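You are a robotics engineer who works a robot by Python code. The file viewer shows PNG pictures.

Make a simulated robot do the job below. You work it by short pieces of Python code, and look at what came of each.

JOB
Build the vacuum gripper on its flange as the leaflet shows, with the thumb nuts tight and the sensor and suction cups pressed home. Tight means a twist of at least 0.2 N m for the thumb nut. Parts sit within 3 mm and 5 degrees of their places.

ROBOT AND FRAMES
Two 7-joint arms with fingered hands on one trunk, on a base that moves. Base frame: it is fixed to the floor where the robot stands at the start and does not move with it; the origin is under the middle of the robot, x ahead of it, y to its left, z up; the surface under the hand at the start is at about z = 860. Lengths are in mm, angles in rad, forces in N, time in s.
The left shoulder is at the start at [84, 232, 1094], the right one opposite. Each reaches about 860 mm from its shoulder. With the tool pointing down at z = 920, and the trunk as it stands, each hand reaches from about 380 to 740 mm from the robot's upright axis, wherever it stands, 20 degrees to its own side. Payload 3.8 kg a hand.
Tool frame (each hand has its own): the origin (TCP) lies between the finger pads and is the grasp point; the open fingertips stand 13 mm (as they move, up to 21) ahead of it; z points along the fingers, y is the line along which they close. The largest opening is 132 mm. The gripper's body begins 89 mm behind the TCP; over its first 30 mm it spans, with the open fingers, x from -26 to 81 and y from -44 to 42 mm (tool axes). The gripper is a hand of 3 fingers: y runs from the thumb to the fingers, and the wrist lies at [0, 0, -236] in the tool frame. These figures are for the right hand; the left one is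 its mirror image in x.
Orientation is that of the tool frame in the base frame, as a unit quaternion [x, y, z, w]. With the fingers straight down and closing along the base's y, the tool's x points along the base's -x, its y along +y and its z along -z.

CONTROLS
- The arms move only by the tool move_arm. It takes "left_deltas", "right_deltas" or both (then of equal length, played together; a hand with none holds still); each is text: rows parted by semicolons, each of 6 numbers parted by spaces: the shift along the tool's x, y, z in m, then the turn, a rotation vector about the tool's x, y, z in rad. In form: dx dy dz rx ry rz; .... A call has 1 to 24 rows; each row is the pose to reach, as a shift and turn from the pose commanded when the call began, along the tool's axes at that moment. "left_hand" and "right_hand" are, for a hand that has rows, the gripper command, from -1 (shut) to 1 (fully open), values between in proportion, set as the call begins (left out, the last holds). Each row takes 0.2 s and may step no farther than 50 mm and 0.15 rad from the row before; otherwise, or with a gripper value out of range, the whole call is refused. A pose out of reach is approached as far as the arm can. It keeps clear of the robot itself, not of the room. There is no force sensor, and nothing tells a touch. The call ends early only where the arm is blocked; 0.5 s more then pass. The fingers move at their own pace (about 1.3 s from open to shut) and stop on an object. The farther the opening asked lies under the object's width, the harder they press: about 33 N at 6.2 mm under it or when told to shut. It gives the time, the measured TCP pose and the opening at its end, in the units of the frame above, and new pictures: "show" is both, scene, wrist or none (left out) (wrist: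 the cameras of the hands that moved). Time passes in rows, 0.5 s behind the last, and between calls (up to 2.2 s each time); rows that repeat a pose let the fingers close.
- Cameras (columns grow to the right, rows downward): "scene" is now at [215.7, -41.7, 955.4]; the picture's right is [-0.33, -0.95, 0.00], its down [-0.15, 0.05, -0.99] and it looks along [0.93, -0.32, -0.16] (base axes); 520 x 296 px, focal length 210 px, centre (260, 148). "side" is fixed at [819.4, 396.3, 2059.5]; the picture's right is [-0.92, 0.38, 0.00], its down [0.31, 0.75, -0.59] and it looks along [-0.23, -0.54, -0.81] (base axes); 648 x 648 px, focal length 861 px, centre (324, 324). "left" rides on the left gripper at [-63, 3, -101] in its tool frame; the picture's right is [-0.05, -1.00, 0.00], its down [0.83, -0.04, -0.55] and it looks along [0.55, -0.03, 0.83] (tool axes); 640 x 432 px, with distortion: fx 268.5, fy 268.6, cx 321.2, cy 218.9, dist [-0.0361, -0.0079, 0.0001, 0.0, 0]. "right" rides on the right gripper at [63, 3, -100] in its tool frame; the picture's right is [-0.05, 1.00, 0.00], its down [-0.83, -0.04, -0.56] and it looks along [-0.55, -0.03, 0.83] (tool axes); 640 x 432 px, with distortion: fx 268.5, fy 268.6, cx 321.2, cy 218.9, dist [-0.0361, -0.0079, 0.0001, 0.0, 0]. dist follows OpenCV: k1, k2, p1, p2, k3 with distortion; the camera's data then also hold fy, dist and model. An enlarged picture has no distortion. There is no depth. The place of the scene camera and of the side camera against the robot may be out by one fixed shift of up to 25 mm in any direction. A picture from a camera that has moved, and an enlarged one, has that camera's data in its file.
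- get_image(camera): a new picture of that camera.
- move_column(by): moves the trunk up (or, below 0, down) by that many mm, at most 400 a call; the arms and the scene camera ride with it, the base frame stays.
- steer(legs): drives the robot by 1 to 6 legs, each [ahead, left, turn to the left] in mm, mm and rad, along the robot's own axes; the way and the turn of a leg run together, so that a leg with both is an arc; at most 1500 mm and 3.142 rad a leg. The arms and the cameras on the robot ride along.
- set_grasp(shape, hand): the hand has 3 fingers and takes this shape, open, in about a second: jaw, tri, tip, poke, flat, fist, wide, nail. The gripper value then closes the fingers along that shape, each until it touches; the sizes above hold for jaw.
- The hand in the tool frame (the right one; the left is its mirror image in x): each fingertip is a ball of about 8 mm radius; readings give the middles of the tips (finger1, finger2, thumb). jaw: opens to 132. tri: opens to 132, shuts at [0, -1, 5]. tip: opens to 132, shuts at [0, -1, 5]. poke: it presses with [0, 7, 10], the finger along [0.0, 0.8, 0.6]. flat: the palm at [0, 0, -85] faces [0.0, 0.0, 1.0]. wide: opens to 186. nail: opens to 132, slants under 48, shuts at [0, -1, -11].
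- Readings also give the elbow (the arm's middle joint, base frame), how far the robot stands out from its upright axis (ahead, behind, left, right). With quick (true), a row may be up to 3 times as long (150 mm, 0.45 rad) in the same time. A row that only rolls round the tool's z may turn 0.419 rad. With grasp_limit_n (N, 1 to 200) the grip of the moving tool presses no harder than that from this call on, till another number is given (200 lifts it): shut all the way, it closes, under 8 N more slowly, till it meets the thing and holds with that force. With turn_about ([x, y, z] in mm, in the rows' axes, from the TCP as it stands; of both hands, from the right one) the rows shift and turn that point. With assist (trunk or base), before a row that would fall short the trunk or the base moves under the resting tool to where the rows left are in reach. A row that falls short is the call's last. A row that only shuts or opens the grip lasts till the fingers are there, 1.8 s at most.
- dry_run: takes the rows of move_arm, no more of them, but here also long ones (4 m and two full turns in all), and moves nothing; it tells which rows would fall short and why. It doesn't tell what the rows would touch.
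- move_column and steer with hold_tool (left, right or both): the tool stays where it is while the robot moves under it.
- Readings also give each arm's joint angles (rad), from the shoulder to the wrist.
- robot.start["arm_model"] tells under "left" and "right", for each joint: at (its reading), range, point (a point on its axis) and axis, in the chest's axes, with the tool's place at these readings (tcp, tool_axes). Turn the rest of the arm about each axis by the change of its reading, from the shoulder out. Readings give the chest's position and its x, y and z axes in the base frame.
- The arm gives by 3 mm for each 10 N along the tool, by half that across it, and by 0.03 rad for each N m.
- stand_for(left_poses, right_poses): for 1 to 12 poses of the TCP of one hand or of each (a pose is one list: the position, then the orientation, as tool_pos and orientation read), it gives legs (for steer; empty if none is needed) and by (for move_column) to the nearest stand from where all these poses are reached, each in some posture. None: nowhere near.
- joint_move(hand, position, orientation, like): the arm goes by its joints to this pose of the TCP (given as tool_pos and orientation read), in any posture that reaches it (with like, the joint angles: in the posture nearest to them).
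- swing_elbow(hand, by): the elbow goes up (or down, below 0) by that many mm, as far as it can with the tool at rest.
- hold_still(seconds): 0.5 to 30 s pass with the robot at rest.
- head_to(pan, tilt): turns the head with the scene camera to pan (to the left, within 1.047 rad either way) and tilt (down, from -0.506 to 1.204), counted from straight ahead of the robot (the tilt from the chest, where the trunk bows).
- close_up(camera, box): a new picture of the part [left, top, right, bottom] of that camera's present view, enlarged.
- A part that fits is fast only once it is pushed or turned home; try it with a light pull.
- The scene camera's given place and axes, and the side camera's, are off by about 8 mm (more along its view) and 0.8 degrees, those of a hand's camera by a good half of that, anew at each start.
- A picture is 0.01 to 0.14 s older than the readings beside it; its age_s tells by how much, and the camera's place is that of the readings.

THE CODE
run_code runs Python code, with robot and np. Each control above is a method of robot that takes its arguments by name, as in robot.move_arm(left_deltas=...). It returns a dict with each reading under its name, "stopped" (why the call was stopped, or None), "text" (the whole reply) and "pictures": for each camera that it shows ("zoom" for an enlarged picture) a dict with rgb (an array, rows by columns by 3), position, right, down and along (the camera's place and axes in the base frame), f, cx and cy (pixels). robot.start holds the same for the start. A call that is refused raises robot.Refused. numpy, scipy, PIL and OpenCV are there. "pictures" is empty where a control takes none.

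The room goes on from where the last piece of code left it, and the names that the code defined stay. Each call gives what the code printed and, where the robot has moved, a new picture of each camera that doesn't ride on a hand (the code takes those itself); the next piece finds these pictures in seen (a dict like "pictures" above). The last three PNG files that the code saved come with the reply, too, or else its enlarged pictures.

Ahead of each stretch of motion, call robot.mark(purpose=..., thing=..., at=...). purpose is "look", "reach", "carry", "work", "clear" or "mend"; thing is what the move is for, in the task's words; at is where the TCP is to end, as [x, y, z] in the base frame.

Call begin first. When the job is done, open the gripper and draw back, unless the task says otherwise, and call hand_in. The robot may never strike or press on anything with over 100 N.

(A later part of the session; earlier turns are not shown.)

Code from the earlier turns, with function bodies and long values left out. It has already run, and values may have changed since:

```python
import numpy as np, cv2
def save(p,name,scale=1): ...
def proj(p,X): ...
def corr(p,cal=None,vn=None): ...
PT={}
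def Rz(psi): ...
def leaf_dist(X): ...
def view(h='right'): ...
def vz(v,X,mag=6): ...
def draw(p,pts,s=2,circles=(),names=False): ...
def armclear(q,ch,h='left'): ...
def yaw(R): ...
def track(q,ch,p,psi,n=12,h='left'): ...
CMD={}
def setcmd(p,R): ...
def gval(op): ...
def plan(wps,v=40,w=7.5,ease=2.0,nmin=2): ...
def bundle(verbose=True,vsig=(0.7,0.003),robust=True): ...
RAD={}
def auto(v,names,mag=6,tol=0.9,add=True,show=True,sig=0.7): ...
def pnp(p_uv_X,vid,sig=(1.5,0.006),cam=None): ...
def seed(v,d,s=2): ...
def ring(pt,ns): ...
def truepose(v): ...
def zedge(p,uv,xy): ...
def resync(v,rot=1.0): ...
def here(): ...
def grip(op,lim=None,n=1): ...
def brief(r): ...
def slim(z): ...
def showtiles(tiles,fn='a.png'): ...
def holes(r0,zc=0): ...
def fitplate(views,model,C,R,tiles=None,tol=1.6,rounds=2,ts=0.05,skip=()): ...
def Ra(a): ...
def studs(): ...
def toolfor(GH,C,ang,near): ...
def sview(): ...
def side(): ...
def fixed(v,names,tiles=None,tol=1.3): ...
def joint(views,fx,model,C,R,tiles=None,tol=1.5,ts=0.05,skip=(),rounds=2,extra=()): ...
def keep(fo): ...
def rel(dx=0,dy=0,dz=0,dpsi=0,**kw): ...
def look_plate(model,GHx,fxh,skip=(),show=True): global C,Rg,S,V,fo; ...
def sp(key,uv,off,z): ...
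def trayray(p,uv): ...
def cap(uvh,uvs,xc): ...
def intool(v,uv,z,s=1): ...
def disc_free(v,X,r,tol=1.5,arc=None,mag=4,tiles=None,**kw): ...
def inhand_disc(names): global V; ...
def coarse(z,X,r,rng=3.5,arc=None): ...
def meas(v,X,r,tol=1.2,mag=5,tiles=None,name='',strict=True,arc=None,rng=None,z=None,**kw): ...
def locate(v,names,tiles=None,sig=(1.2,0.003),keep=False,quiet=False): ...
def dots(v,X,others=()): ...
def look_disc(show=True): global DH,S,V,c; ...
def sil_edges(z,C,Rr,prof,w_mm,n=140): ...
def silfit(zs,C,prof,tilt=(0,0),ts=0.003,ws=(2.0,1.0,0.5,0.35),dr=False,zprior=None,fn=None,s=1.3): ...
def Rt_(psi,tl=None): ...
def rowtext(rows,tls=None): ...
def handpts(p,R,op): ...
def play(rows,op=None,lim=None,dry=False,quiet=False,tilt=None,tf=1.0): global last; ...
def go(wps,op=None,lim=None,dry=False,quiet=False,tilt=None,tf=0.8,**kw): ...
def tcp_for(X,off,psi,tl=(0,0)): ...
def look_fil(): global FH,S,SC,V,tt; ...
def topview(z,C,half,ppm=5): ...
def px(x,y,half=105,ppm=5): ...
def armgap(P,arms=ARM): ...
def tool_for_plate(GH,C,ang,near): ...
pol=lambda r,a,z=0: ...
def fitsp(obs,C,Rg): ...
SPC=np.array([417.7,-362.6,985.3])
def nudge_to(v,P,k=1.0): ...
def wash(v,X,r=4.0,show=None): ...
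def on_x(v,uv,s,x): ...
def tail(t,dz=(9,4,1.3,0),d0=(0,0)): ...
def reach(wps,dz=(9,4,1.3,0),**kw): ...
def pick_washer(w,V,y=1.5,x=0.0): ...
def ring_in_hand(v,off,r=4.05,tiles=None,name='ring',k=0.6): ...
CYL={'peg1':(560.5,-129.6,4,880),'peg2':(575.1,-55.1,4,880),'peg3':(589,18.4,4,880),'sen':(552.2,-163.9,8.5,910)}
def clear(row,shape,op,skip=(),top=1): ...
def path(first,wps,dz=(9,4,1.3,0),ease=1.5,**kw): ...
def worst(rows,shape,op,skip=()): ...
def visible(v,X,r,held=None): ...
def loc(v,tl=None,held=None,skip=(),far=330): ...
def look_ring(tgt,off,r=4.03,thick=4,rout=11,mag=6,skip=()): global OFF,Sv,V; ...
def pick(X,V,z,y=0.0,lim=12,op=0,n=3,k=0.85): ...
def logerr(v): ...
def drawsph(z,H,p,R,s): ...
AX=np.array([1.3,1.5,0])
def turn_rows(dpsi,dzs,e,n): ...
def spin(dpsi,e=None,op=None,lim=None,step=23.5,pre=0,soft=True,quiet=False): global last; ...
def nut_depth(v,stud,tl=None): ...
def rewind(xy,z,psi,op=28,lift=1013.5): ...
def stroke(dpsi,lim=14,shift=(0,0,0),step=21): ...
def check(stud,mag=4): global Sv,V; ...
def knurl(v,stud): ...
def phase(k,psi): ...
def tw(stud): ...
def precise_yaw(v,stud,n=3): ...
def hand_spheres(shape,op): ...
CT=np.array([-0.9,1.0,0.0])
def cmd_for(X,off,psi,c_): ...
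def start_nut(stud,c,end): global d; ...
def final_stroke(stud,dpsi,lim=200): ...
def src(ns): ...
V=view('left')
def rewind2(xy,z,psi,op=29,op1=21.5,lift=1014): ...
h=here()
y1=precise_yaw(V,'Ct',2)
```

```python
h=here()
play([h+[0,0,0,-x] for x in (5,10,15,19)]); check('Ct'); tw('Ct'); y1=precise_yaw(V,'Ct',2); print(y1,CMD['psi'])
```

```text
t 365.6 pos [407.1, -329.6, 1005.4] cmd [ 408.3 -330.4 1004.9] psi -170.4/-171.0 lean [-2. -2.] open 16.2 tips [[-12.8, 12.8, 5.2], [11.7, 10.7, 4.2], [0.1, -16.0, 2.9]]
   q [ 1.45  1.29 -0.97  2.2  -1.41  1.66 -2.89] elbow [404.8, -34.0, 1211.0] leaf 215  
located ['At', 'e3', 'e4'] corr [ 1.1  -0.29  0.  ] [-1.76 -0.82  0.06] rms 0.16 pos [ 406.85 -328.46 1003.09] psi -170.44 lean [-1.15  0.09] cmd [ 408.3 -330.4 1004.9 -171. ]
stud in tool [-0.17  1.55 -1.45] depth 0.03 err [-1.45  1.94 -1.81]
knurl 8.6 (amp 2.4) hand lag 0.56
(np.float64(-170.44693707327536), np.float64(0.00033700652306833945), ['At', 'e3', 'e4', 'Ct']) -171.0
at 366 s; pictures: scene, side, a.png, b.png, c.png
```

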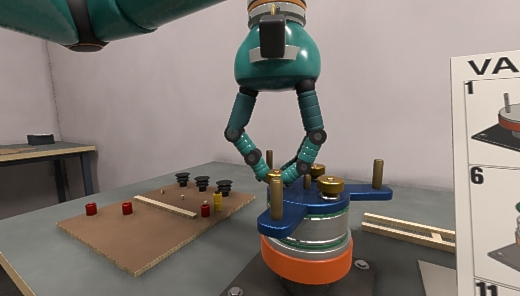

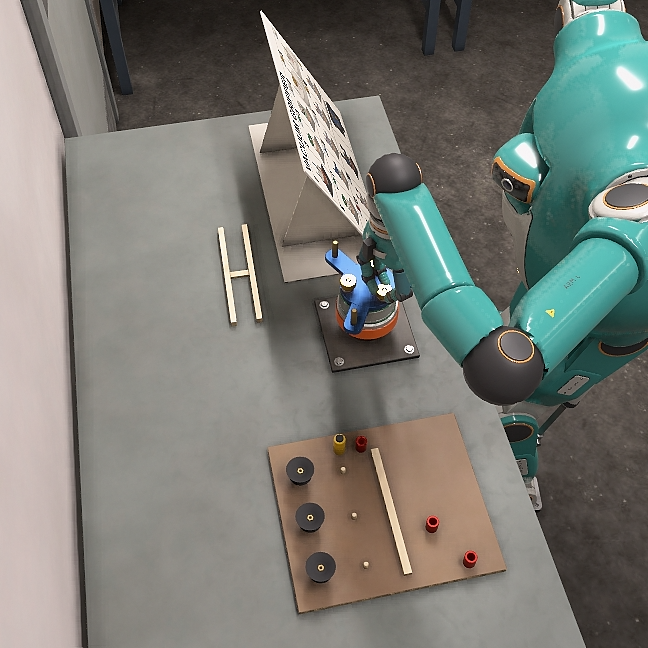

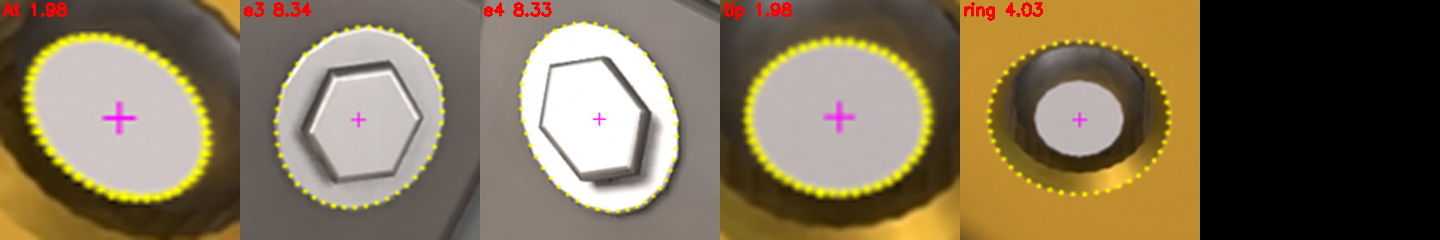

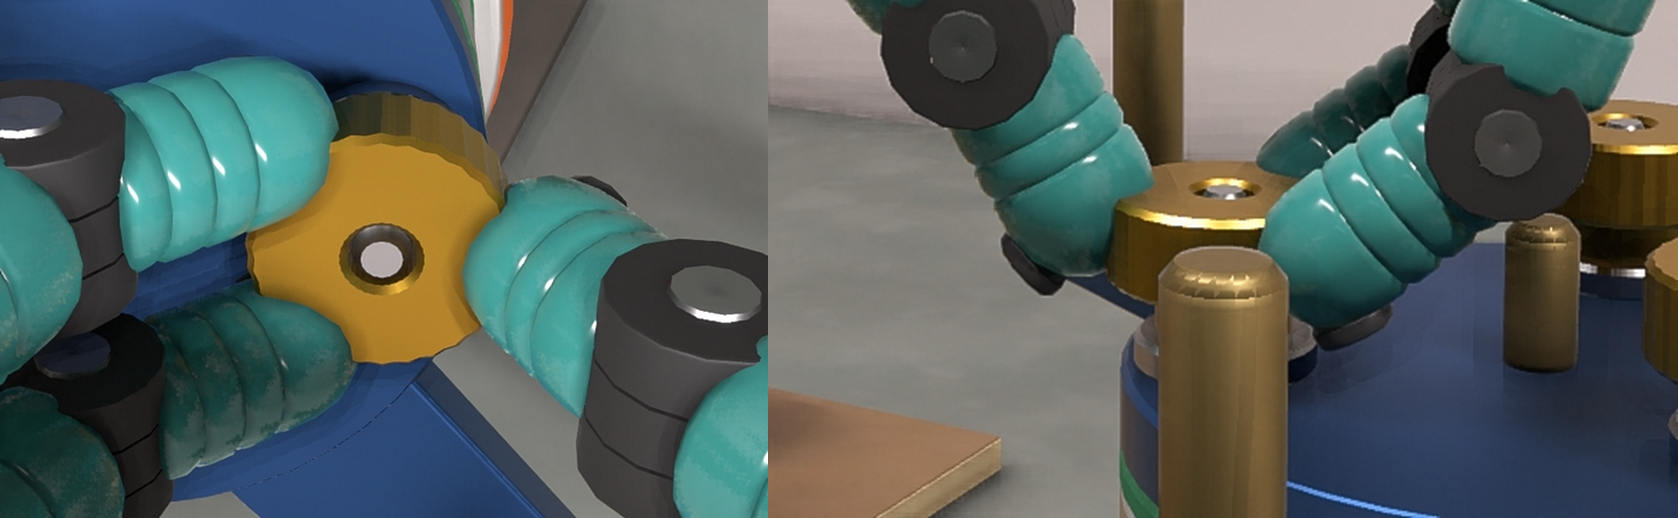

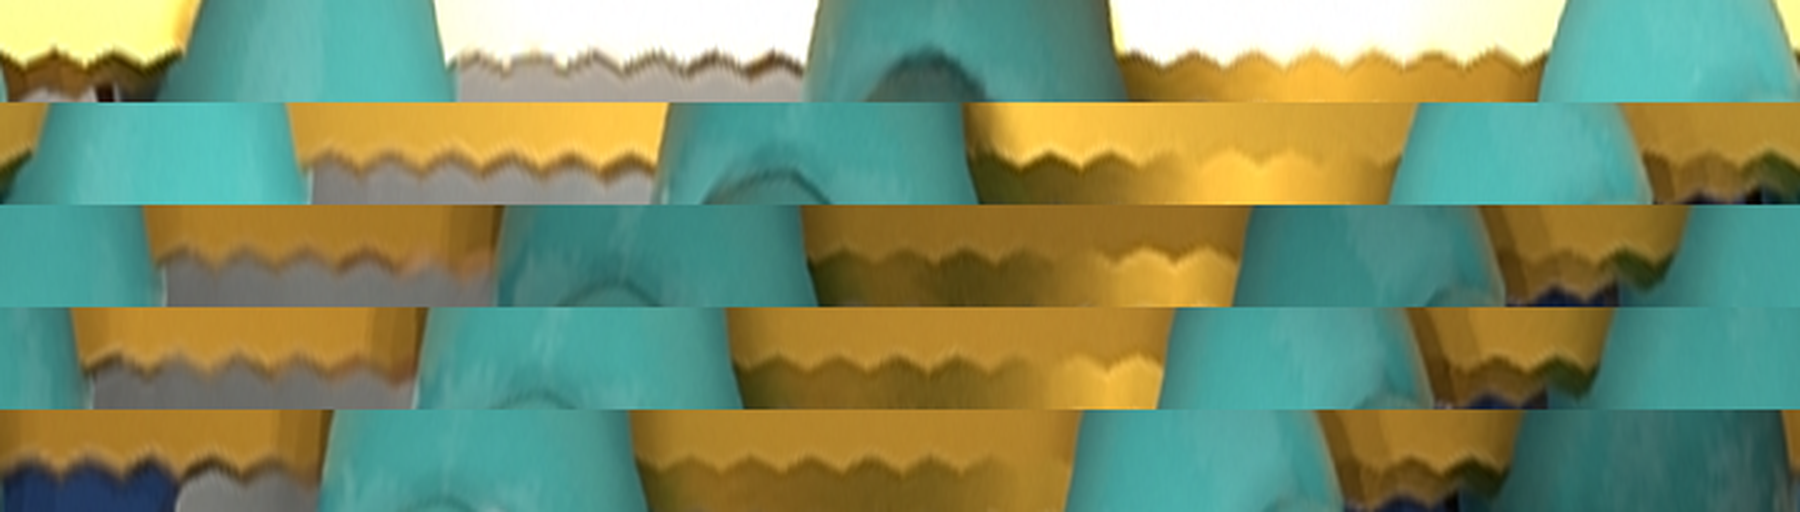

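```python
CYL['Ct']=(PT['Ct'][0],PT['Ct'][1],13.2,1004.8)
Sv=sview(); sd=side()
a=vz(Sv,PT['sen']-[0,0,20],6); b=vz(sd,PT['sen']-[0,0,20],6)
save(np.hstack([cv2.resize(a['rgb'],None,fx=2.2,fy=2.2,interpolation=cv2.INTER_CUBIC)[:648,300:900],b['rgb'][:648]]),'b.png')
for ps in range(-135,31,15):
    t=cmd_for(PT['sen'],[1.3,1.5,-3],ps,CT)
    print(ps,clear(np.r_[PT['sen'][:2],906.5,ps],'jaw',28,skip=('sen',),top=2), robot.dry_run(left_deltas=rowtext([np.r_[t[:3],ps]],[np.zeros(3)]))['text'].split('\n')[0][:60])
print(RAD)
save(V['rgb'][:40,:40],'a.png'); save(V['rgb'][:40,:40],'c.png')
```

```text
-135 [(7.3, 'sl1'), (25.6, 'cup1')] every row is in reach
-120 [(4.4, 'sl1'), (16.3, 'cup1')] every row is in reach
-105 [(3.4, 'sl1'), (9.6, 'cup1')] every row is in reach
-90 [(3.8, 'sl1'), (7.2, 'cup1')] every row is in reach
-75 [(5.8, 'sl1'), (9.7, 'cup1')] every row is in reach
-60 [(7.9, 'cup1'), (9.6, 'sl1')] every row is in reach
-45 [(9.4, 'cup1'), (14.4, 'sl1')] every row is in reach
-30 [(15.3, 'cup1'), (15.8, 'peg1')] every row is in reach
-15 [(16.5, 'sl1'), (17.9, 'peg1')] every row is in reach
0 [(10.6, 'sl1'), (15.8, 'peg1')] every row is in reach
15 [(5.5, 'sl1'), (15.5, 'peg1')] left hand would fall short: row 1 (row 1: joint 6, 7 at its 
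30 [(2.8, 'sl1'), (16.8, 'peg1')] left hand would fall short: row 1 (row 1: joint 7 at its end
{'At': 2.05, 'Ab': None, 'Bt': 2.05, 'Bb': None, 'Ct': 2.05, 'Cb': None, 'b1': None, 'b2': None, 'b3': None, 'b4': None, 'g1a': 3.5, 'g1b': 3.5, 'g1c': 3.5, 'g1': 11.85, 'g2a': 3.5, 'g2b': 3.5, 'g2c': 3.5, 'g2': 11.85, 'ma': 3.5, 'mb': 3.5, 'mc': 3.5, 'm': 15.3, 'pa': None, 'pb': None, 'pc': None, 'p0': None, 'ha': 3.5, 'hb': 3.5, 'hc': 3.5, 'sen': None, 'sl1': 6.0, 'cup1': 20.9, 'fil': None, 'peg2': None, 'w1': 4.0, 'w2': 4.0, 'n1': 4.0, 'n2': 4.0, 'cup2': 20.9, 'cup3': 20.9, 'w3': 4.0, 'peg3': None, 'val': 14.35, 'sl2': 6.0, 'sl3': 6.0, 'n3': 4.0, 'e1': 8.4, 'e2': 8.4, 'e3': 8.4, 'e4': 8.4, 'F': 49.4, 'bore': 15.37, 'body': 45.15, 'Pa': 3.25, 'Pb': 3.25, 'Pc': 3.25, 'P0': 2.25}
at 366 s; pictures: scene, side, b.png, a.png, c.png
```

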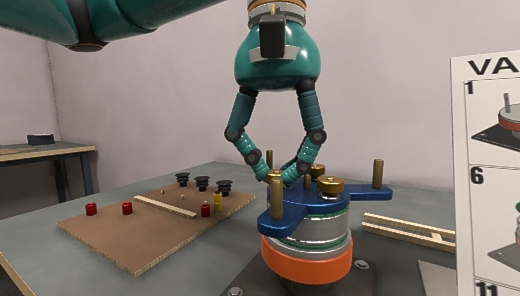

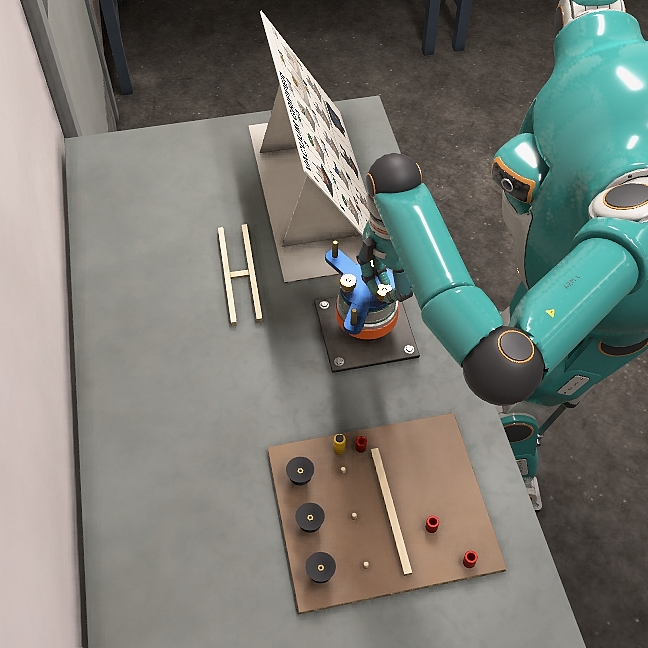

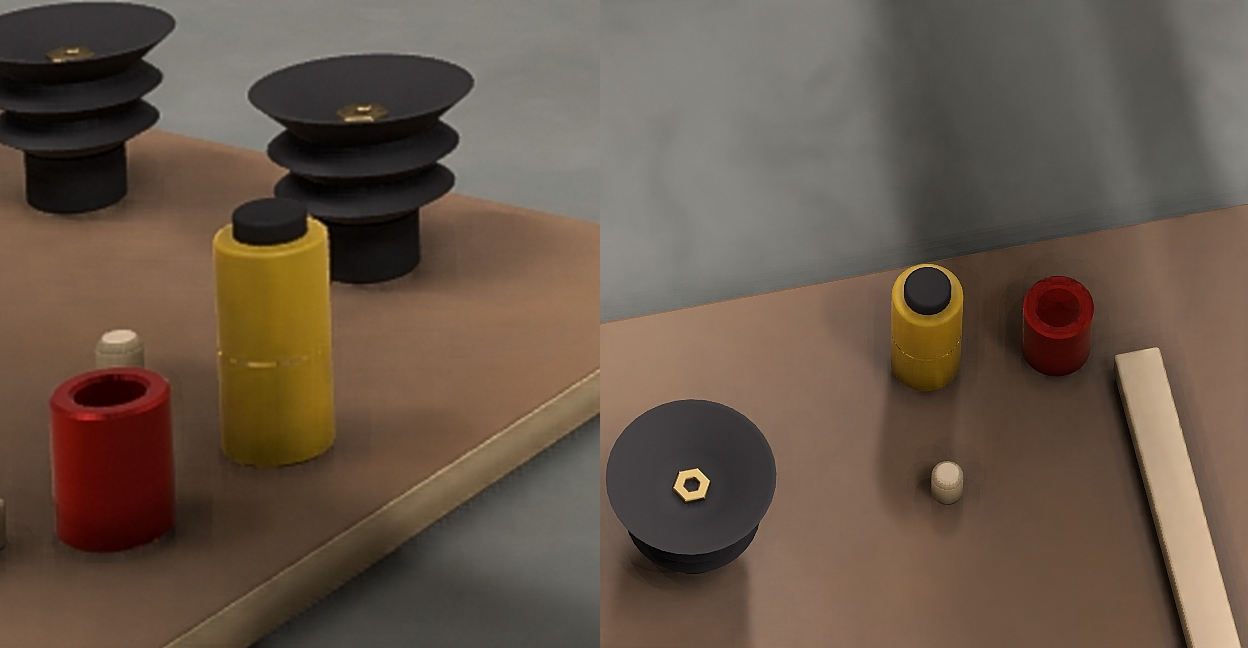

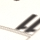

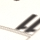

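```python
OS=np.array([1.3,4.5,-6.7])
for ps in list(range(-150,-19,10)):
    q=np.r_[PT['sen']-Rz(ps)@(OS-AX),ps]; q2=np.r_[np.r_[SPC[:2],985.3+39.5]-Rz(ps)@(OS-AX),ps]
    print(ps,q[2].round(1),clear(q,'jaw',25,skip=('sen',),top=2),'| place',clear(q2-[0,0,3,0],'jaw',25,skip=('P0',),top=2), 'leaf %.0f'%leaf_dist(handpts(q2[:3],Rz(ps),25)).min())
save(V['rgb'][:40,:40],'b.png')
```

```text
-150 903.0 [(9.8, 'sl1'), (19.4, 'peg1')] | place [(-1.4, 'Bt'), (-0.9, 'Ct')] leaf 61
-140 903.0 [(6.2, 'sl1'), (22.4, 'peg1')] | place [(-1.4, 'Bt'), (-0.9, 'Ct')] leaf 67
-130 903.0 [(3.1, 'sl1'), (21.6, 'cup1')] | place [(-1.4, 'Bt'), (0.2, 'Ct')] leaf 75
-120 903.0 [(0.8, 'sl1'), (16.2, 'cup1')] | place [(-1.4, 'Bt'), (2.8, 'Ct')] leaf 80
-110 903.0 [(-0.1, 'sl1'), (11.9, 'cup1')] | place [(-0.7, 'Bt'), (6.1, 'Ct')] leaf 69
-100 903.0 [(-0.3, 'sl1'), (9.4, 'cup1')] | place [(0.5, 'Bt'), (9.8, 'Ct')] leaf 60
-90 903.0 [(0.1, 'sl1'), (8.8, 'cup1')] | place [(-1.0, 'Bt'), (6.9, 'At')] leaf 56
-80 903.0 [(1.5, 'sl1'), (10.4, 'cup1')] | place [(-1.4, 'Bt'), (3.4, 'At')] leaf 58
-70 903.0 [(4.2, 'sl1'), (11.6, 'cup1')] | place [(-1.4, 'Bt'), (0.6, 'At')] leaf 58
-60 903.0 [(7.6, 'sl1'), (9.7, 'cup1')] | place [(-1.4, 'Bt'), (-0.8, 'At')] leaf 56
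-50 903.0 [(9.8, 'cup1'), (11.3, 'sl1')] | place [(-0.9, 'At'), (-0.9, 'Bt')] leaf 59
-40 903.0 [(11.9, 'cup1'), (13.2, 'peg1')] | place [(-0.9, 'At'), (-0.9, 'Ct')] leaf 56
-30 903.0 [(14.3, 'peg1'), (15.7, 'cup1')] | place [(-1.4, 'Ct'), (-0.9, 'At')] leaf 51
-20 903.0 [(14.0, 'sl1'), (16.1, 'peg1')] | place [(-1.4, 'Ct'), (-0.9, 'At')] leaf 50
at 366 s; pictures: b.png
```

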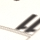

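```python
OS=np.array([1.3,4.5,-5.0])
t=cmd_for(PT['sen'],OS,-141,CT); print(t)
h=here()
robot.mark(purpose='clear',thing='thumb nut',at=[408.,-330.,1020.])
grip(21.5); check('Ct'); y2=precise_yaw(V,'Ct',2); print('spring back %.2f deg = %.2f N m'%(y1[0]-y2[0],np.radians(y1[0]-y2[0])/0.03))
robot.mark(purpose='reach',thing='sensor',at=[float(x) for x in t[:3].round()])
rows=path([h+[0,0,5,0],h+[0,0,17,0]],[np.r_[425,-305,1052,-165],np.r_[520,-195,1010,-148],t+[0,0,14,0]],dz=(3,0),w=8.3,ease=1.2)
print(len(rows),worst(rows[1:],'jaw',26,skip=('sen',))); print(rows.round(0)); play(rows,dry=True)
save(V['rgb'][:40,:40],'c.png')
```

```text
[ 551.21 -162.59  904.75 -141.  ]
t 366.3 pos [406.0, -330.2, 1007.1] cmd [ 408.3 -330.4 1004.9] psi -170.9/-171.0 lean [-2. -2.] open 20.4 tips [[-12.1, 15.9, 4.4], [11.5, 13.8, 3.8], [-0.4, -19.3, 2.8]]
   q [ 1.45  1.29 -0.97  2.2  -1.41  1.66 -2.9 ] elbow [403.2, -33.0, 1210.0] leaf 217  
located ['At', 'e3', 'e4'] corr [-0.27 -0.06 -0.14] [ 0.01 -0.88 -0.38] rms 0.11 pos [ 406.83 -329.69 1006.22] psi -170.95 lean [ 1.17 -2.58] cmd [ 408.3 -330.4 1004.9 -171. ]
stud in tool [0.06 0.34 1.68] depth 0.02 err [-1.47  0.71  1.32]
spring back 0.50 deg = 0.29 N m
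13 (12.0, 'Ct')
[[ 408. -330. 1010. -171.]
 [ 408. -330. 1022. -171.]
 [ 412. -324. 1035. -169.]
 [ 430. -299. 1052. -164.]
 [ 453. -270. 1046. -159.]
 [ 476. -243. 1037. -155.]
 [ 500. -217. 1025. -152.]
 [ 522. -193. 1008. -148.]
 [ 538. -176.  979. -144.]
 [ 548. -165.  946. -142.]
 [ 551. -163.  931. -141.]
 [ 551. -163.  922. -141.]
 [ 551. -163.  919. -141.]]
13 rows; hand to leaflet 83 left hand would fall short: row 7, 8, 9, 10, 11, 12, 13 (row 7: joint 6, 7 at its end (1 is at the shoulder); short by 9.0 mm and 0.017 rad; another posture of the arm reaches the last pose; with assist the robot looks for a place from which the rows are in reach)
at 366 s; pictures: scene, side, a.png, b.png, c.png
```

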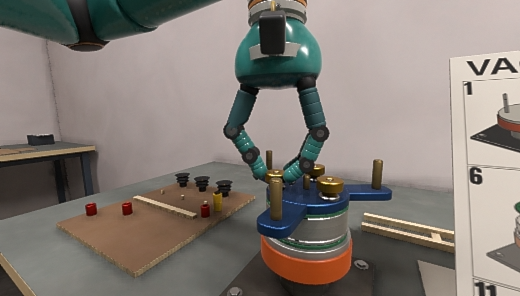

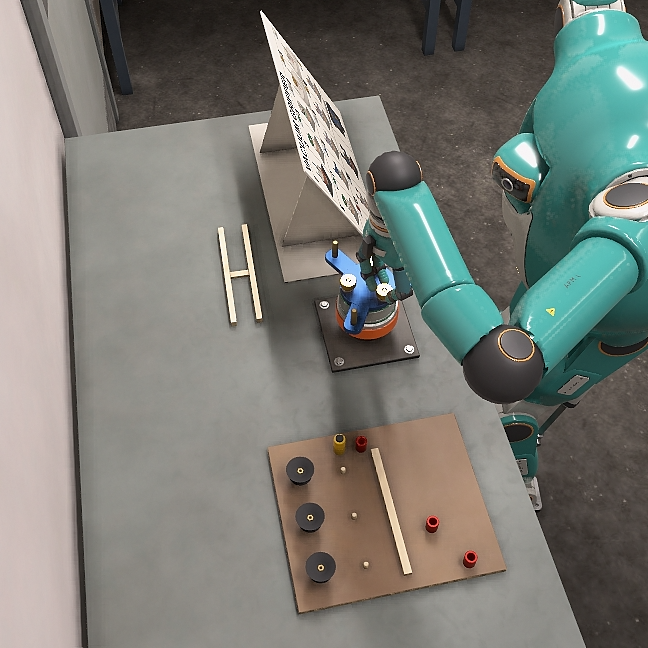

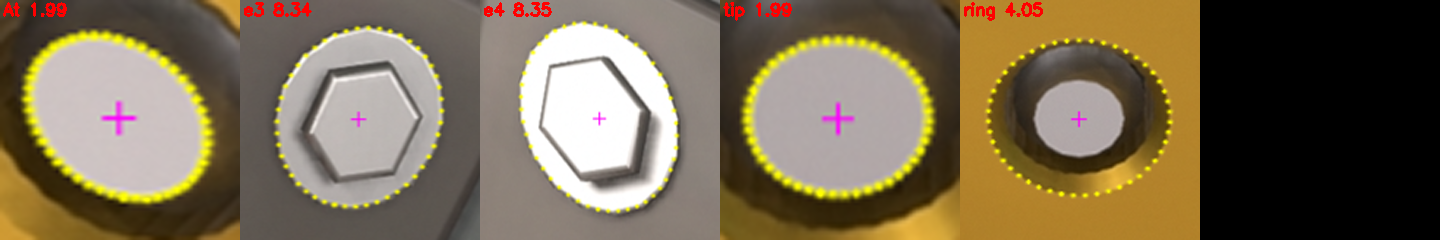

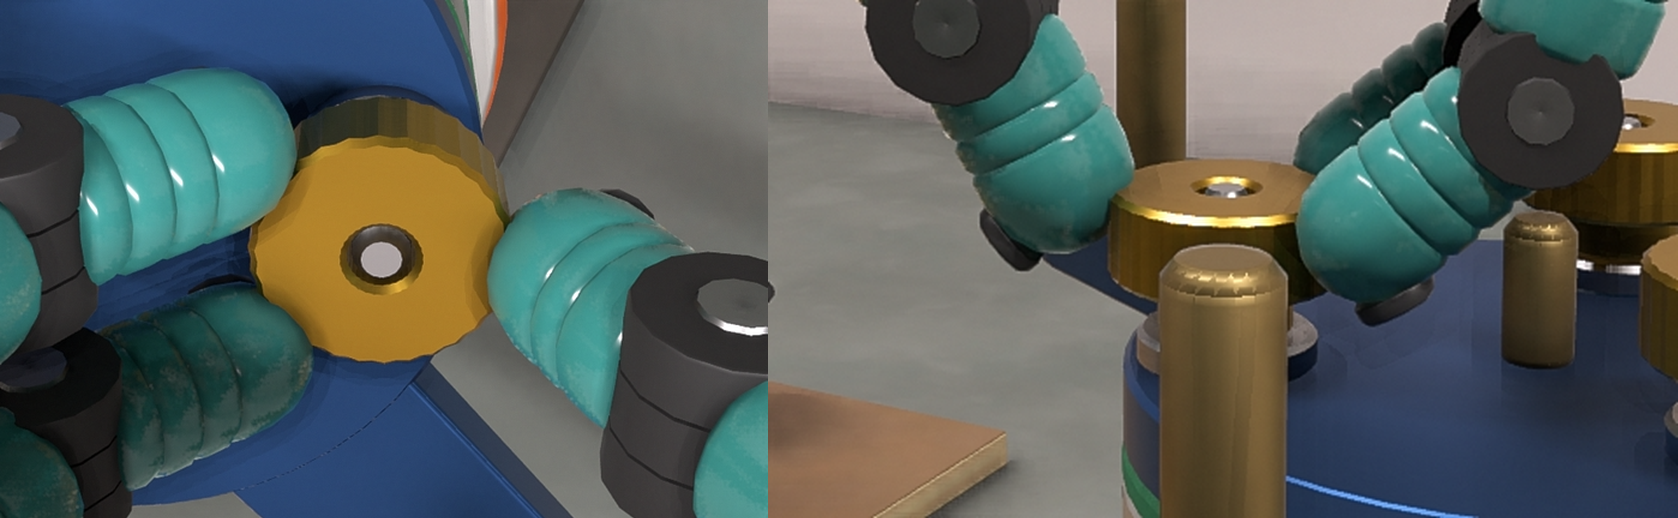

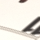

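```python
t=cmd_for(PT['sen'],OS,-52,CT); print(t)
rows=path([h+[0,0,5,0],h+[0,0,17,4]],[np.r_[420,-312,1052,-143],np.r_[520,-195,1010,-85],t+[0,0,14,0]],dz=(3,0),w=8.3,ease=1.2)
w_=worst(rows[1:],'jaw',26,skip=('sen',)); print(len(rows),w_); print(rows.round(0))
txt=robot.dry_run(left_deltas=rowtext(rows,[np.zeros(3)]*len(rows)))['text'].split('\n')[0]; print(txt)
assert 'every row' in txt and w_[0]>8
play(rows[:2],quiet=True) if False else None
play(rows,op=22.5) if False else None
save(V['rgb'][:40,:40],'c.png')
```

```text
[ 550.73 -166.77  904.75  -52.  ]
20 (10.0, 'Ct')
[[ 408. -330. 1010. -171.]
 [ 408. -330. 1022. -167.]
 [ 409. -329. 1029. -164.]
 [ 412. -324. 1042. -156.]
 [ 416. -317. 1050. -148.]
 [ 422. -309. 1052. -141.]
 [ 432. -296. 1050. -133.]
 [ 445. -280. 1046. -125.]
 [ 461. -262. 1041. -117.]
 [ 477. -243. 1035. -110.]
 [ 492. -225. 1028. -102.]
 [ 507. -209. 1020.  -94.]
 [ 518. -196. 1011.  -86.]
 [ 527. -188. 1000.  -78.]
 [ 536. -180.  984.  -71.]
 [ 543. -173.  964.  -63.]
 [ 549. -168.  941.  -55.]
 [ 551. -167.  931.  -52.]
 [ 551. -167.  922.  -52.]
 [ 551. -167.  919.  -52.]]
every row is in reach
at 366 s; pictures: scene, side, c.png
```

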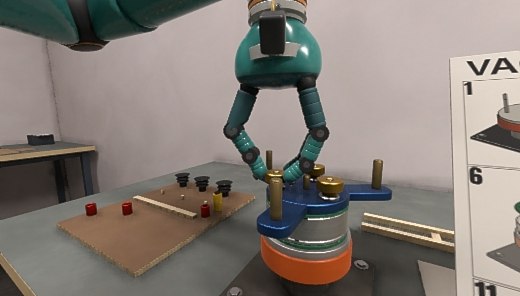

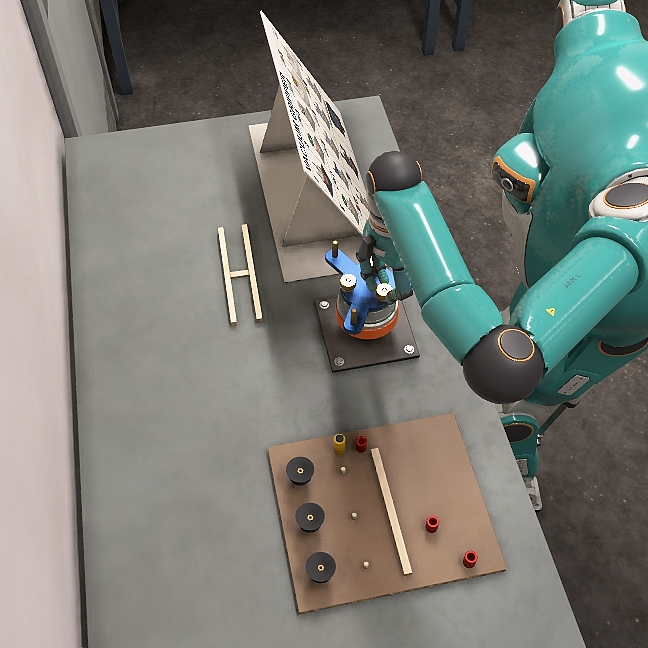

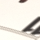

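```python
play(rows,op=25)
V=view('left'); tl=[]; loc(V,tl); p,R=truepose(V)
m=meas(V,PT['sen'],5.0,strict=False,tiles=tl,name='cap',rng=3); print(m['C'],m['r'],m['res'],'in tool',R.T@(m['C']-p))
showtiles(tl); save(draw(V,['sen']),'b.png'); save(vz(V,PT['sen']-[0,0,15],4),'c.png')
```

```text
t 371.3 pos [549.4, -167.0, 921.6] cmd [ 550.7 -166.8  918.7] psi -52.2/-52.0 lean [-0.  4.] open 24.2 tips [[-11.9, 19.5, 5.9], [11.8, 20.9, 6.0], [-0.5, -20.7, 3.9]]
   q [ 1.22  1.59 -1.15  1.79 -1.48  1.37 -1.57] elbow [348.9, 48.2, 1214.2] leaf 347  
located ['e2', 'e3', 'sl2'] corr [-0.73  1.25 -0.22] [ 1.11  0.62 -0.18] rms 0.13 pos [ 549.72 -167.66  919.38] psi -52.26 lean [-0.5   1.45] cmd [ 550.73 -166.77  918.75  -52.  ]
[ 553.95 -166.71  909.75] 4.961807701532887 0.08679355452939364 in tool [-1.85  3.92  9.63]
at 371 s; pictures: scene, side, a.png, b.png, c.png
```

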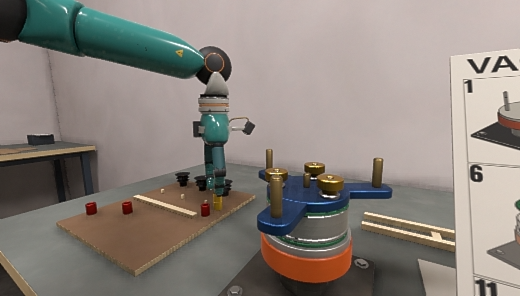

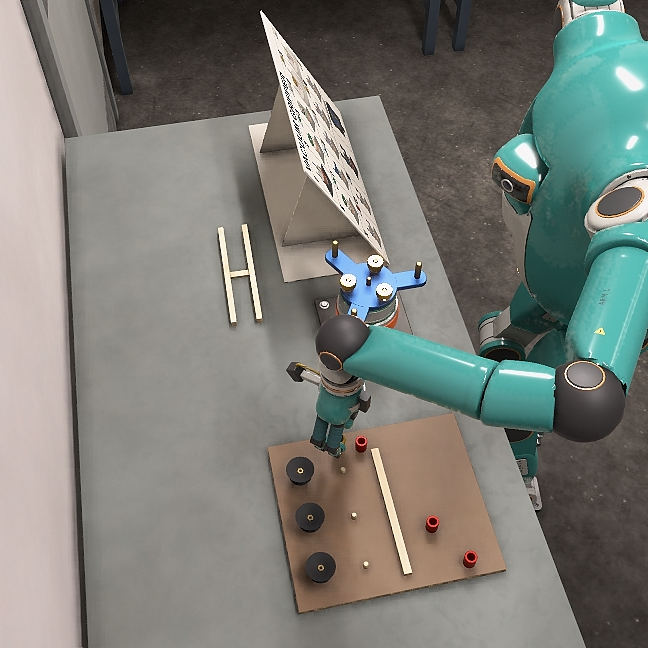

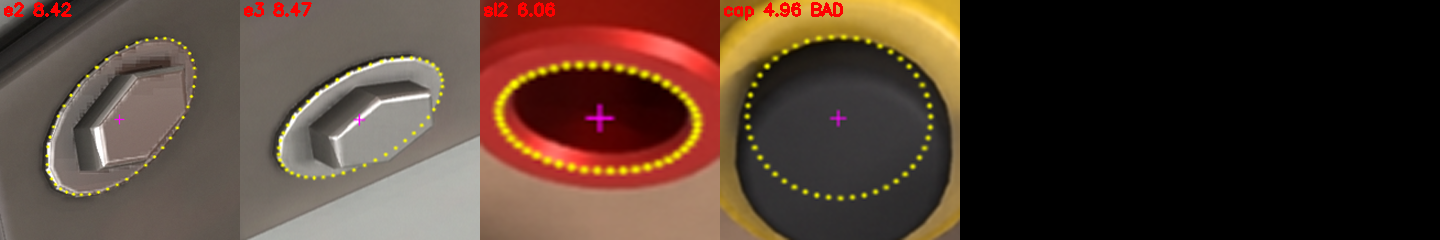

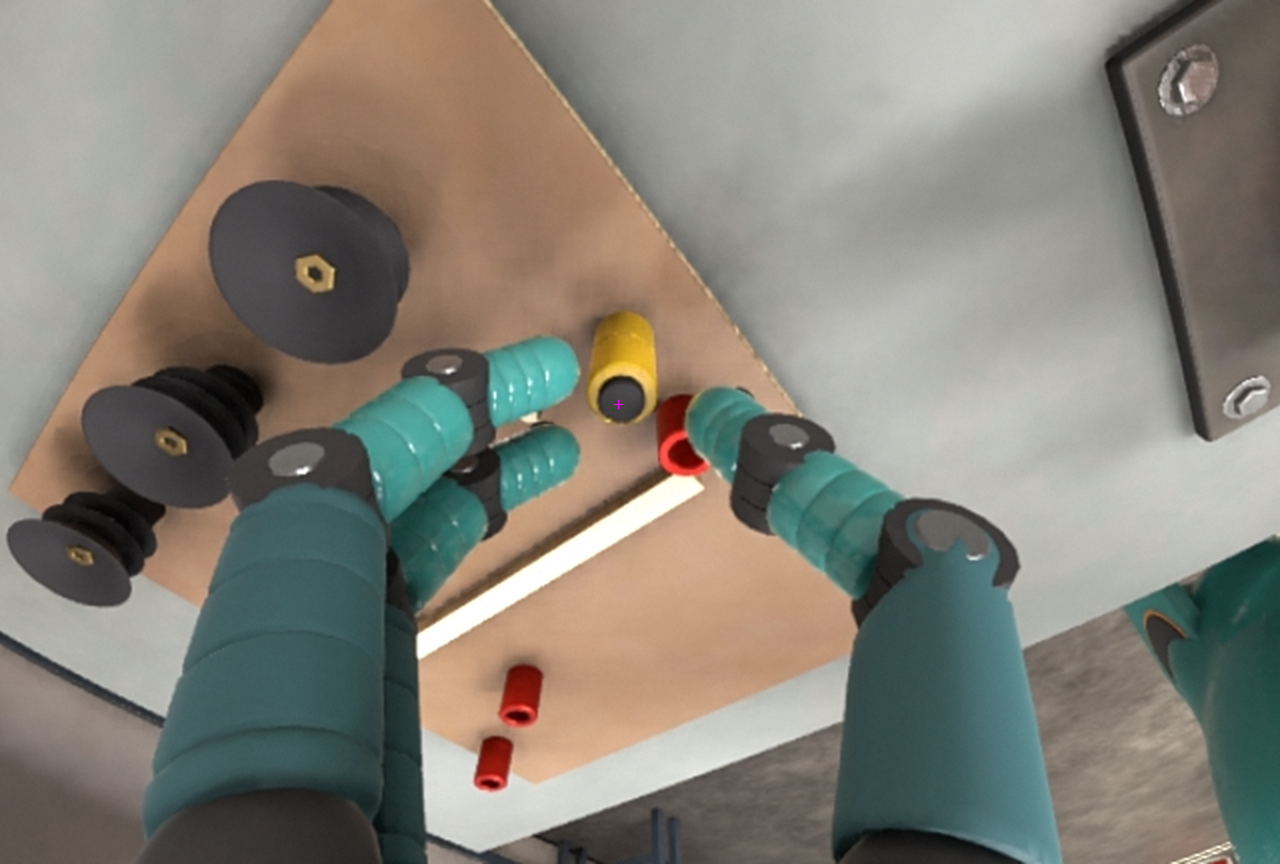

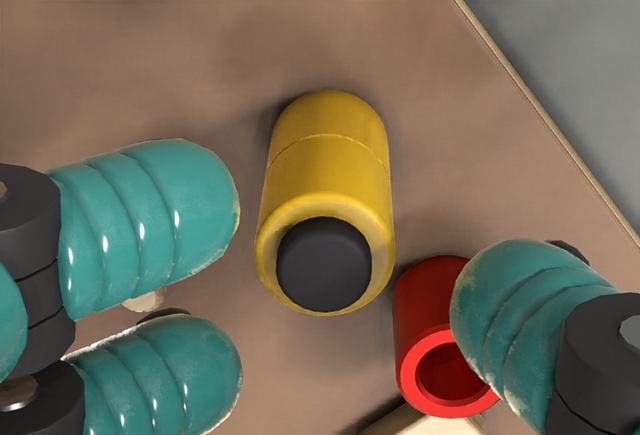

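```python
from scipy.optimize import least_squares
from scipy.ndimage import map_coordinates, gaussian_filter
def rev_pts(z,B,ax,edges):
    """outline points of a turned part with base centre B and axis ax; edges: ('c',r,h,a0,a1) arcs (deg from the camera's side), ('s',r,h0,h1) flanks"""
    o=corr(z)['position']; ax=ax/np.linalg.norm(ax); u=o-B; u=u-ax*(u@ax); L=np.linalg.norm(u); u/=L; w=np.cross(ax,u); P=[];T=[];I=[]
    for k,e in enumerate(edges):
        if e[0]=='c':
            for a in np.radians(np.arange(e[3],e[4]+0.1,max(5,60/e[1]))):
                P.append(B+ax*e[2]+e[1]*(np.cos(a)*u+np.sin(a)*w)); T.append(-np.sin(a)*u+np.cos(a)*w); I.append(k)
        else:
            a=np.arccos(e[1]/L)
            for s in (e[4] if len(e)>4 else (1,-1)):
                for hh in np.arange(e[2],e[3]+0.01,1.0):
                    P.append(B+ax*hh+e[1]*(np.cos(a)*u+s*np.sin(a)*w)); T.append(ax); I.append(k)
    P=np.array(P);T=np.array(T); c=corr(z); uv=proj(c,P); t=proj(c,P+0.1*T)-uv; sc=np.linalg.norm(proj(c,B+w)-proj(c,B))
    t/=np.linalg.norm(t,axis=1)[:,None]; return uv,np.c_[-t[:,1],t[:,0]],np.array(I),sc
def edge_search(z,uv,n,rng,teal=True):
    im=gaussian_filter(z['rgb'].astype(float),(0.8,0.8,0)); s=np.arange(-rng,rng+0.01,0.25)
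    Q=uv[:,None]+s[None,:,None]*n[:,None]
    pr=np.stack([map_coordinates(im[...,c],[Q[...,1]-0.5,Q[...,0]-0.5],order=1,mode='nearest') for c in range(3)],-1)
    g=np.linalg.norm(pr[:,4:]-pr[:,:-4],axis=2); ss=s[2:-2]; g2=g*np.exp(-0.5*(ss/rng)**2); j=g2.argmax(1); ok=(g.max(1)>4)&(j>0)&(j<len(ss)-1)
    if teal: ok&=~((pr[...,1]>pr[...,0]*1.35+5)&(pr[...,2]>pr[...,0]*1.2)).any(1)
    H,W=im.shape[:2]; ok&=(uv[:,0]>3)&(uv[:,0]<W-3)&(uv[:,1]>3)&(uv[:,1]<H-3)
    return uv+ss[j][:,None]*n,ok
def revfit(zs,B,edges,sig=(5,5,0.02,1e-4,1e-4),rngs=(2.0,1.2,0.6,0.4),tilt0=(0,0),show=True):
    """zs: list of pictures, edges: list per picture. Fits base centre and tilt."""
    x=np.r_[B,tilt0].astype(float); x0=x.copy(); sig=np.array(sig)
    for rg in rngs:
        D=[]
        for z,e in zip(zs,edges):
            uv,n,I,sc=rev_pts(z,x[:3],np.r_[x[3:],1],e); q,ok=edge_search(z,uv,n,max(2.5,rg*sc)); D.append((q,n,ok,sc,I))
        def f(x):
            return np.concatenate([(((rev_pts(z,x[:3],np.r_[x[3:],1],e)[0]-q)*n).sum(1)/sc/0.08)[ok] for z,e,(q,n,ok,sc,I) in zip(zs,edges,D)]+[(x-x0)/sig])
        s=least_squares(f,x,loss='cauchy',f_scale=max(1,rg*3),x_scale=[1,1,1,0.03,0.03]); x=s.x
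    ims=[]; rep=[]
    for z,e,(q,n,ok,sc,I) in zip(zs,edges,D):
        uv=rev_pts(z,x[:3],np.r_[x[3:],1],e)[0]; r=((q-uv)*n).sum(1)/sc
        rep.append([(round(float(np.median(r[ok&(I==k)])),2) if (ok&(I==k)).any() else None,int((ok&(I==k)).sum())) for k in range(len(e))])
        im=cv2.resize(z['rgb'],None,fx=1.5,fy=1.5,interpolation=cv2.INTER_CUBIC)
        for a,o_ in zip(uv,ok): cv2.circle(im,(int((a[0]*1.5-0.5)*16),int((a[1]*1.5-0.5)*16)),18,(0,255,0) if o_ else (255,0,255),-1,cv2.LINE_AA,4)
        ims.append(im)
    return x,rep,ims
z=vz(V,PT['sen']-[0,0,18],6)
ESEN=[('c',8.3,0.5,-70,70),('s',8.3,2,33),('c',8.3,34.8,100,260),('c',5.5,35.8,-60,60),('c',5.5,38.9,110,250),('c',8.3,16,-60,60)]
x,rep,ims=revfit([z],np.r_[PT['sen'][:2],870.3],[ESEN]); print(x,rep); save(ims[0],'b.png')
print('in tool',R.T@(x[:3]+[0,0,39.5]-p))
save(V['rgb'][:40,:40],'c.png');save(V['rgb'][:40,:40],'a.png')
```

```text
[ 554.9  -168.55  879.06    0.     -0.  ] [[(-0.12, 11), (0.0, 64), (0.07, 21), (-0.0, 12), (-0.05, 13), (None, 0)]]
in tool [-3.88  3.55  0.81]
at 371 s; pictures: b.png, c.png, a.png
```

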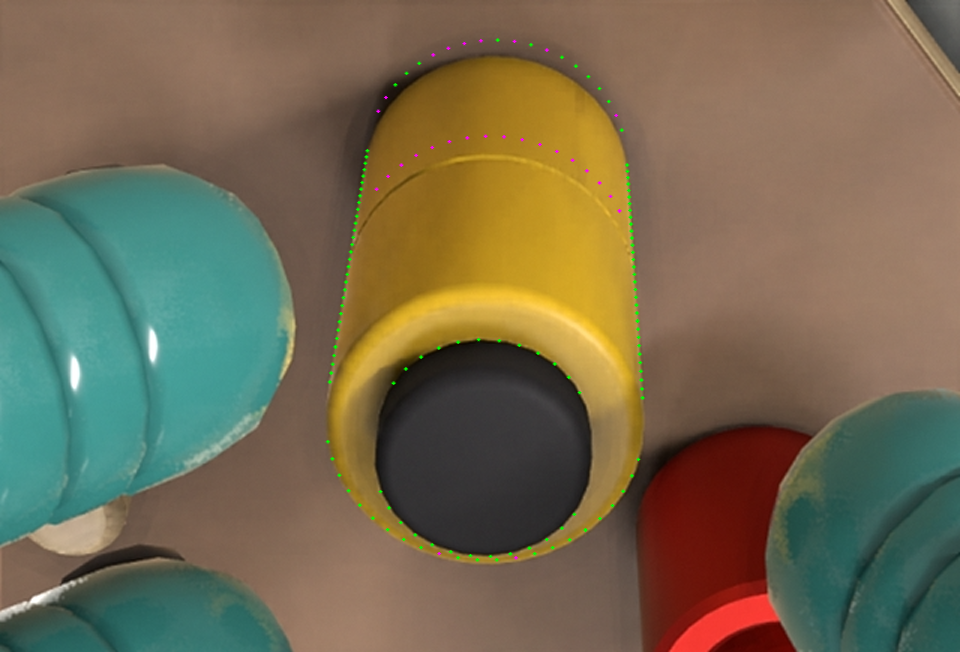

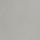

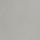

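```python
def revfit(zs,B,edges,sig=(5,5,0.02,1e-4,1e-4),rngs=(2.0,1.2,0.6,0.4),tilt0=(0,0)):
    x=np.r_[B,tilt0].astype(float); x0=x.copy(); sig=np.array(sig,float)
    for rg in rngs:
        D=[]
        for z,e in zip(zs,edges):
            uv,n,I,sc=rev_pts(z,x[:3],np.r_[x[3:],1],e); q,ok=edge_search(z,uv,n,max(2.5,rg*sc)); D.append((q,n,ok,sc,I))
        def f(x):
            r=np.concatenate([(((rev_pts(z,x[:3],np.r_[x[3:],1],e)[0]-q)*n).sum(1)/sc)[ok] for z,e,(q,n,ok,sc,I) in zip(zs,edges,D)]); c=max(0.15,rg*0.4)
            return np.r_[np.sign(r)*c*np.sqrt(np.log1p((r/c)**2))/0.3,(x-x0)/sig]
        x=least_squares(f,x,x_scale=[1,1,1,0.03,0.03]).x
    ims=[]; rep=[]
    for z,e,(q,n,ok,sc,I) in zip(zs,edges,D):
        uv=rev_pts(z,x[:3],np.r_[x[3:],1],e)[0]; r=((q-uv)*n).sum(1)/sc
        rep.append([(round(float(np.median(r[ok&(I==k)])),2) if (ok&(I==k)).any() else None,int((ok&(I==k)).sum())) for k in range(len(e))])
        im=cv2.resize(z['rgb'],None,fx=1.5,fy=1.5,interpolation=cv2.INTER_CUBIC)
        for a,o_ in zip(uv,ok): cv2.circle(im,(int((a[0]*1.5-0.5)*16),int((a[1]*1.5-0.5)*16)),18,(0,255,0) if o_ else (255,0,255),-1,cv2.LINE_AA,4)
        ims.append(im)
    return x,rep,ims
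ESEN=[('c',8.95,0.6,-70,70),('s',8.95,2,33,(1,)),('s',8.95,2,33,(-1,)),('c',8.8,35.4,110,250),('c',5.95,36,-60,60),('c',5.8,39.4,120,240),('c',8.95,17,-60,60)]
x,rep,ims=revfit([z],np.r_[PT['sen'][:2],870.3],[ESEN]); print(x,rep); save(ims[0],'b.png')
print('in tool',R.T@(x[:3]+[0,0,39.8]-p))
```

```text
[ 551.95 -164.64  870.3     0.     -0.  ] [[(-0.06, 21), (0.04, 32), (-0.02, 32), (-0.02, 21), (0.07, 12), (-0.05, 12), (-0.06, 16)]]
in tool [1.01 3.61 9.28]
at 371 s; pictures: b.png
```

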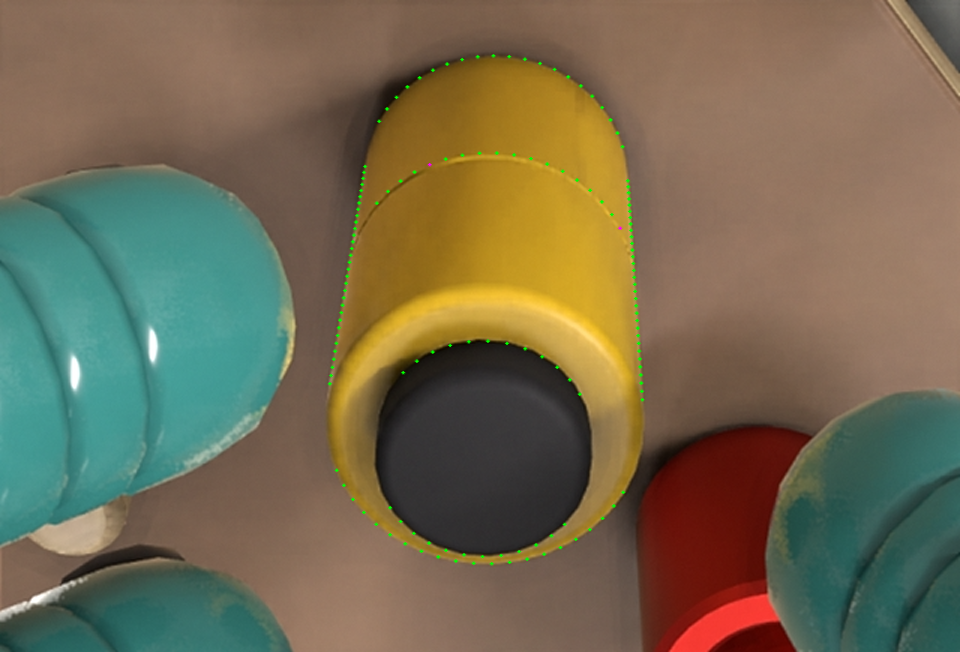

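```python
def descend_to(Xtool,off,k=0.8,steps=(0.22,0.6,0.88,1)):
    """move so that the point now at Xtool (tool frame) comes to off"""
    dv=Rz(CMD['psi'])@(np.array(Xtool)-np.array(off)); h=here()
    return play([h+np.r_[dv[:2]*k*min(1,2.2*s),dv[2]*s,0] for s in steps],quiet=True)
descend_to(R.T@(x[:3]+[0,0,40]-p),[1.3,4.2,-5.2])
play([here()]*3,op=0,lim=12)
V=view('left'); tl=[]; loc(V,tl,held=[1.3,4,10,12]); p,R=truepose(V)
z=vz(V,PT['sen']-[0,0,18],5)
x,rep,ims=revfit([z],x[:3],[ESEN],sig=(5,5,0.05,0.05,0.05)); print(x,rep); save(ims[0],'b.png')
print('top in tool',R.T@(x[:3]+40*np.r_[x[3:],1]-p),'base in tool',R.T@(x[:3]-p))
```

```text
t 374.1 pos [549.1, -169.2, 904.6] cmd [ 550.5 -167.2  904.5] psi -52.2/-52.0 lean [-0.  4.] open 8.7 tips [[-12.2, 10.9, 4.8], [11.6, 12.4, 5.0], [-0.1, -12.8, 4.6]]
   q [ 1.2   1.57 -1.15  1.79 -1.5   1.34 -1.55] elbow [350.3, 46.0, 1206.6] leaf 343  
located ['e2', 'sl2'] corr [ 0.63 -0.62 -0.4 ] [ 0.07 -0.32  1.24] rms 0.06 pos [ 548.91 -169.97  904.61] psi -52.22 lean [ 1.54 -0.37] cmd [ 550.51 -167.24  904.47  -52.  ]
[ 550.03 -165.04  870.3     0.03   -0.01] [[(-0.02, 17), (0.13, 2), (-0.02, 24), (-0.03, 11), (-0.02, 8), (0.07, 7), (-0.03, 9)]]
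top in tool [ 2.1   4.43 -5.68] base in tool [ 3.26  3.87 34.32]
at 374 s; pictures: scene, side, b.png
```

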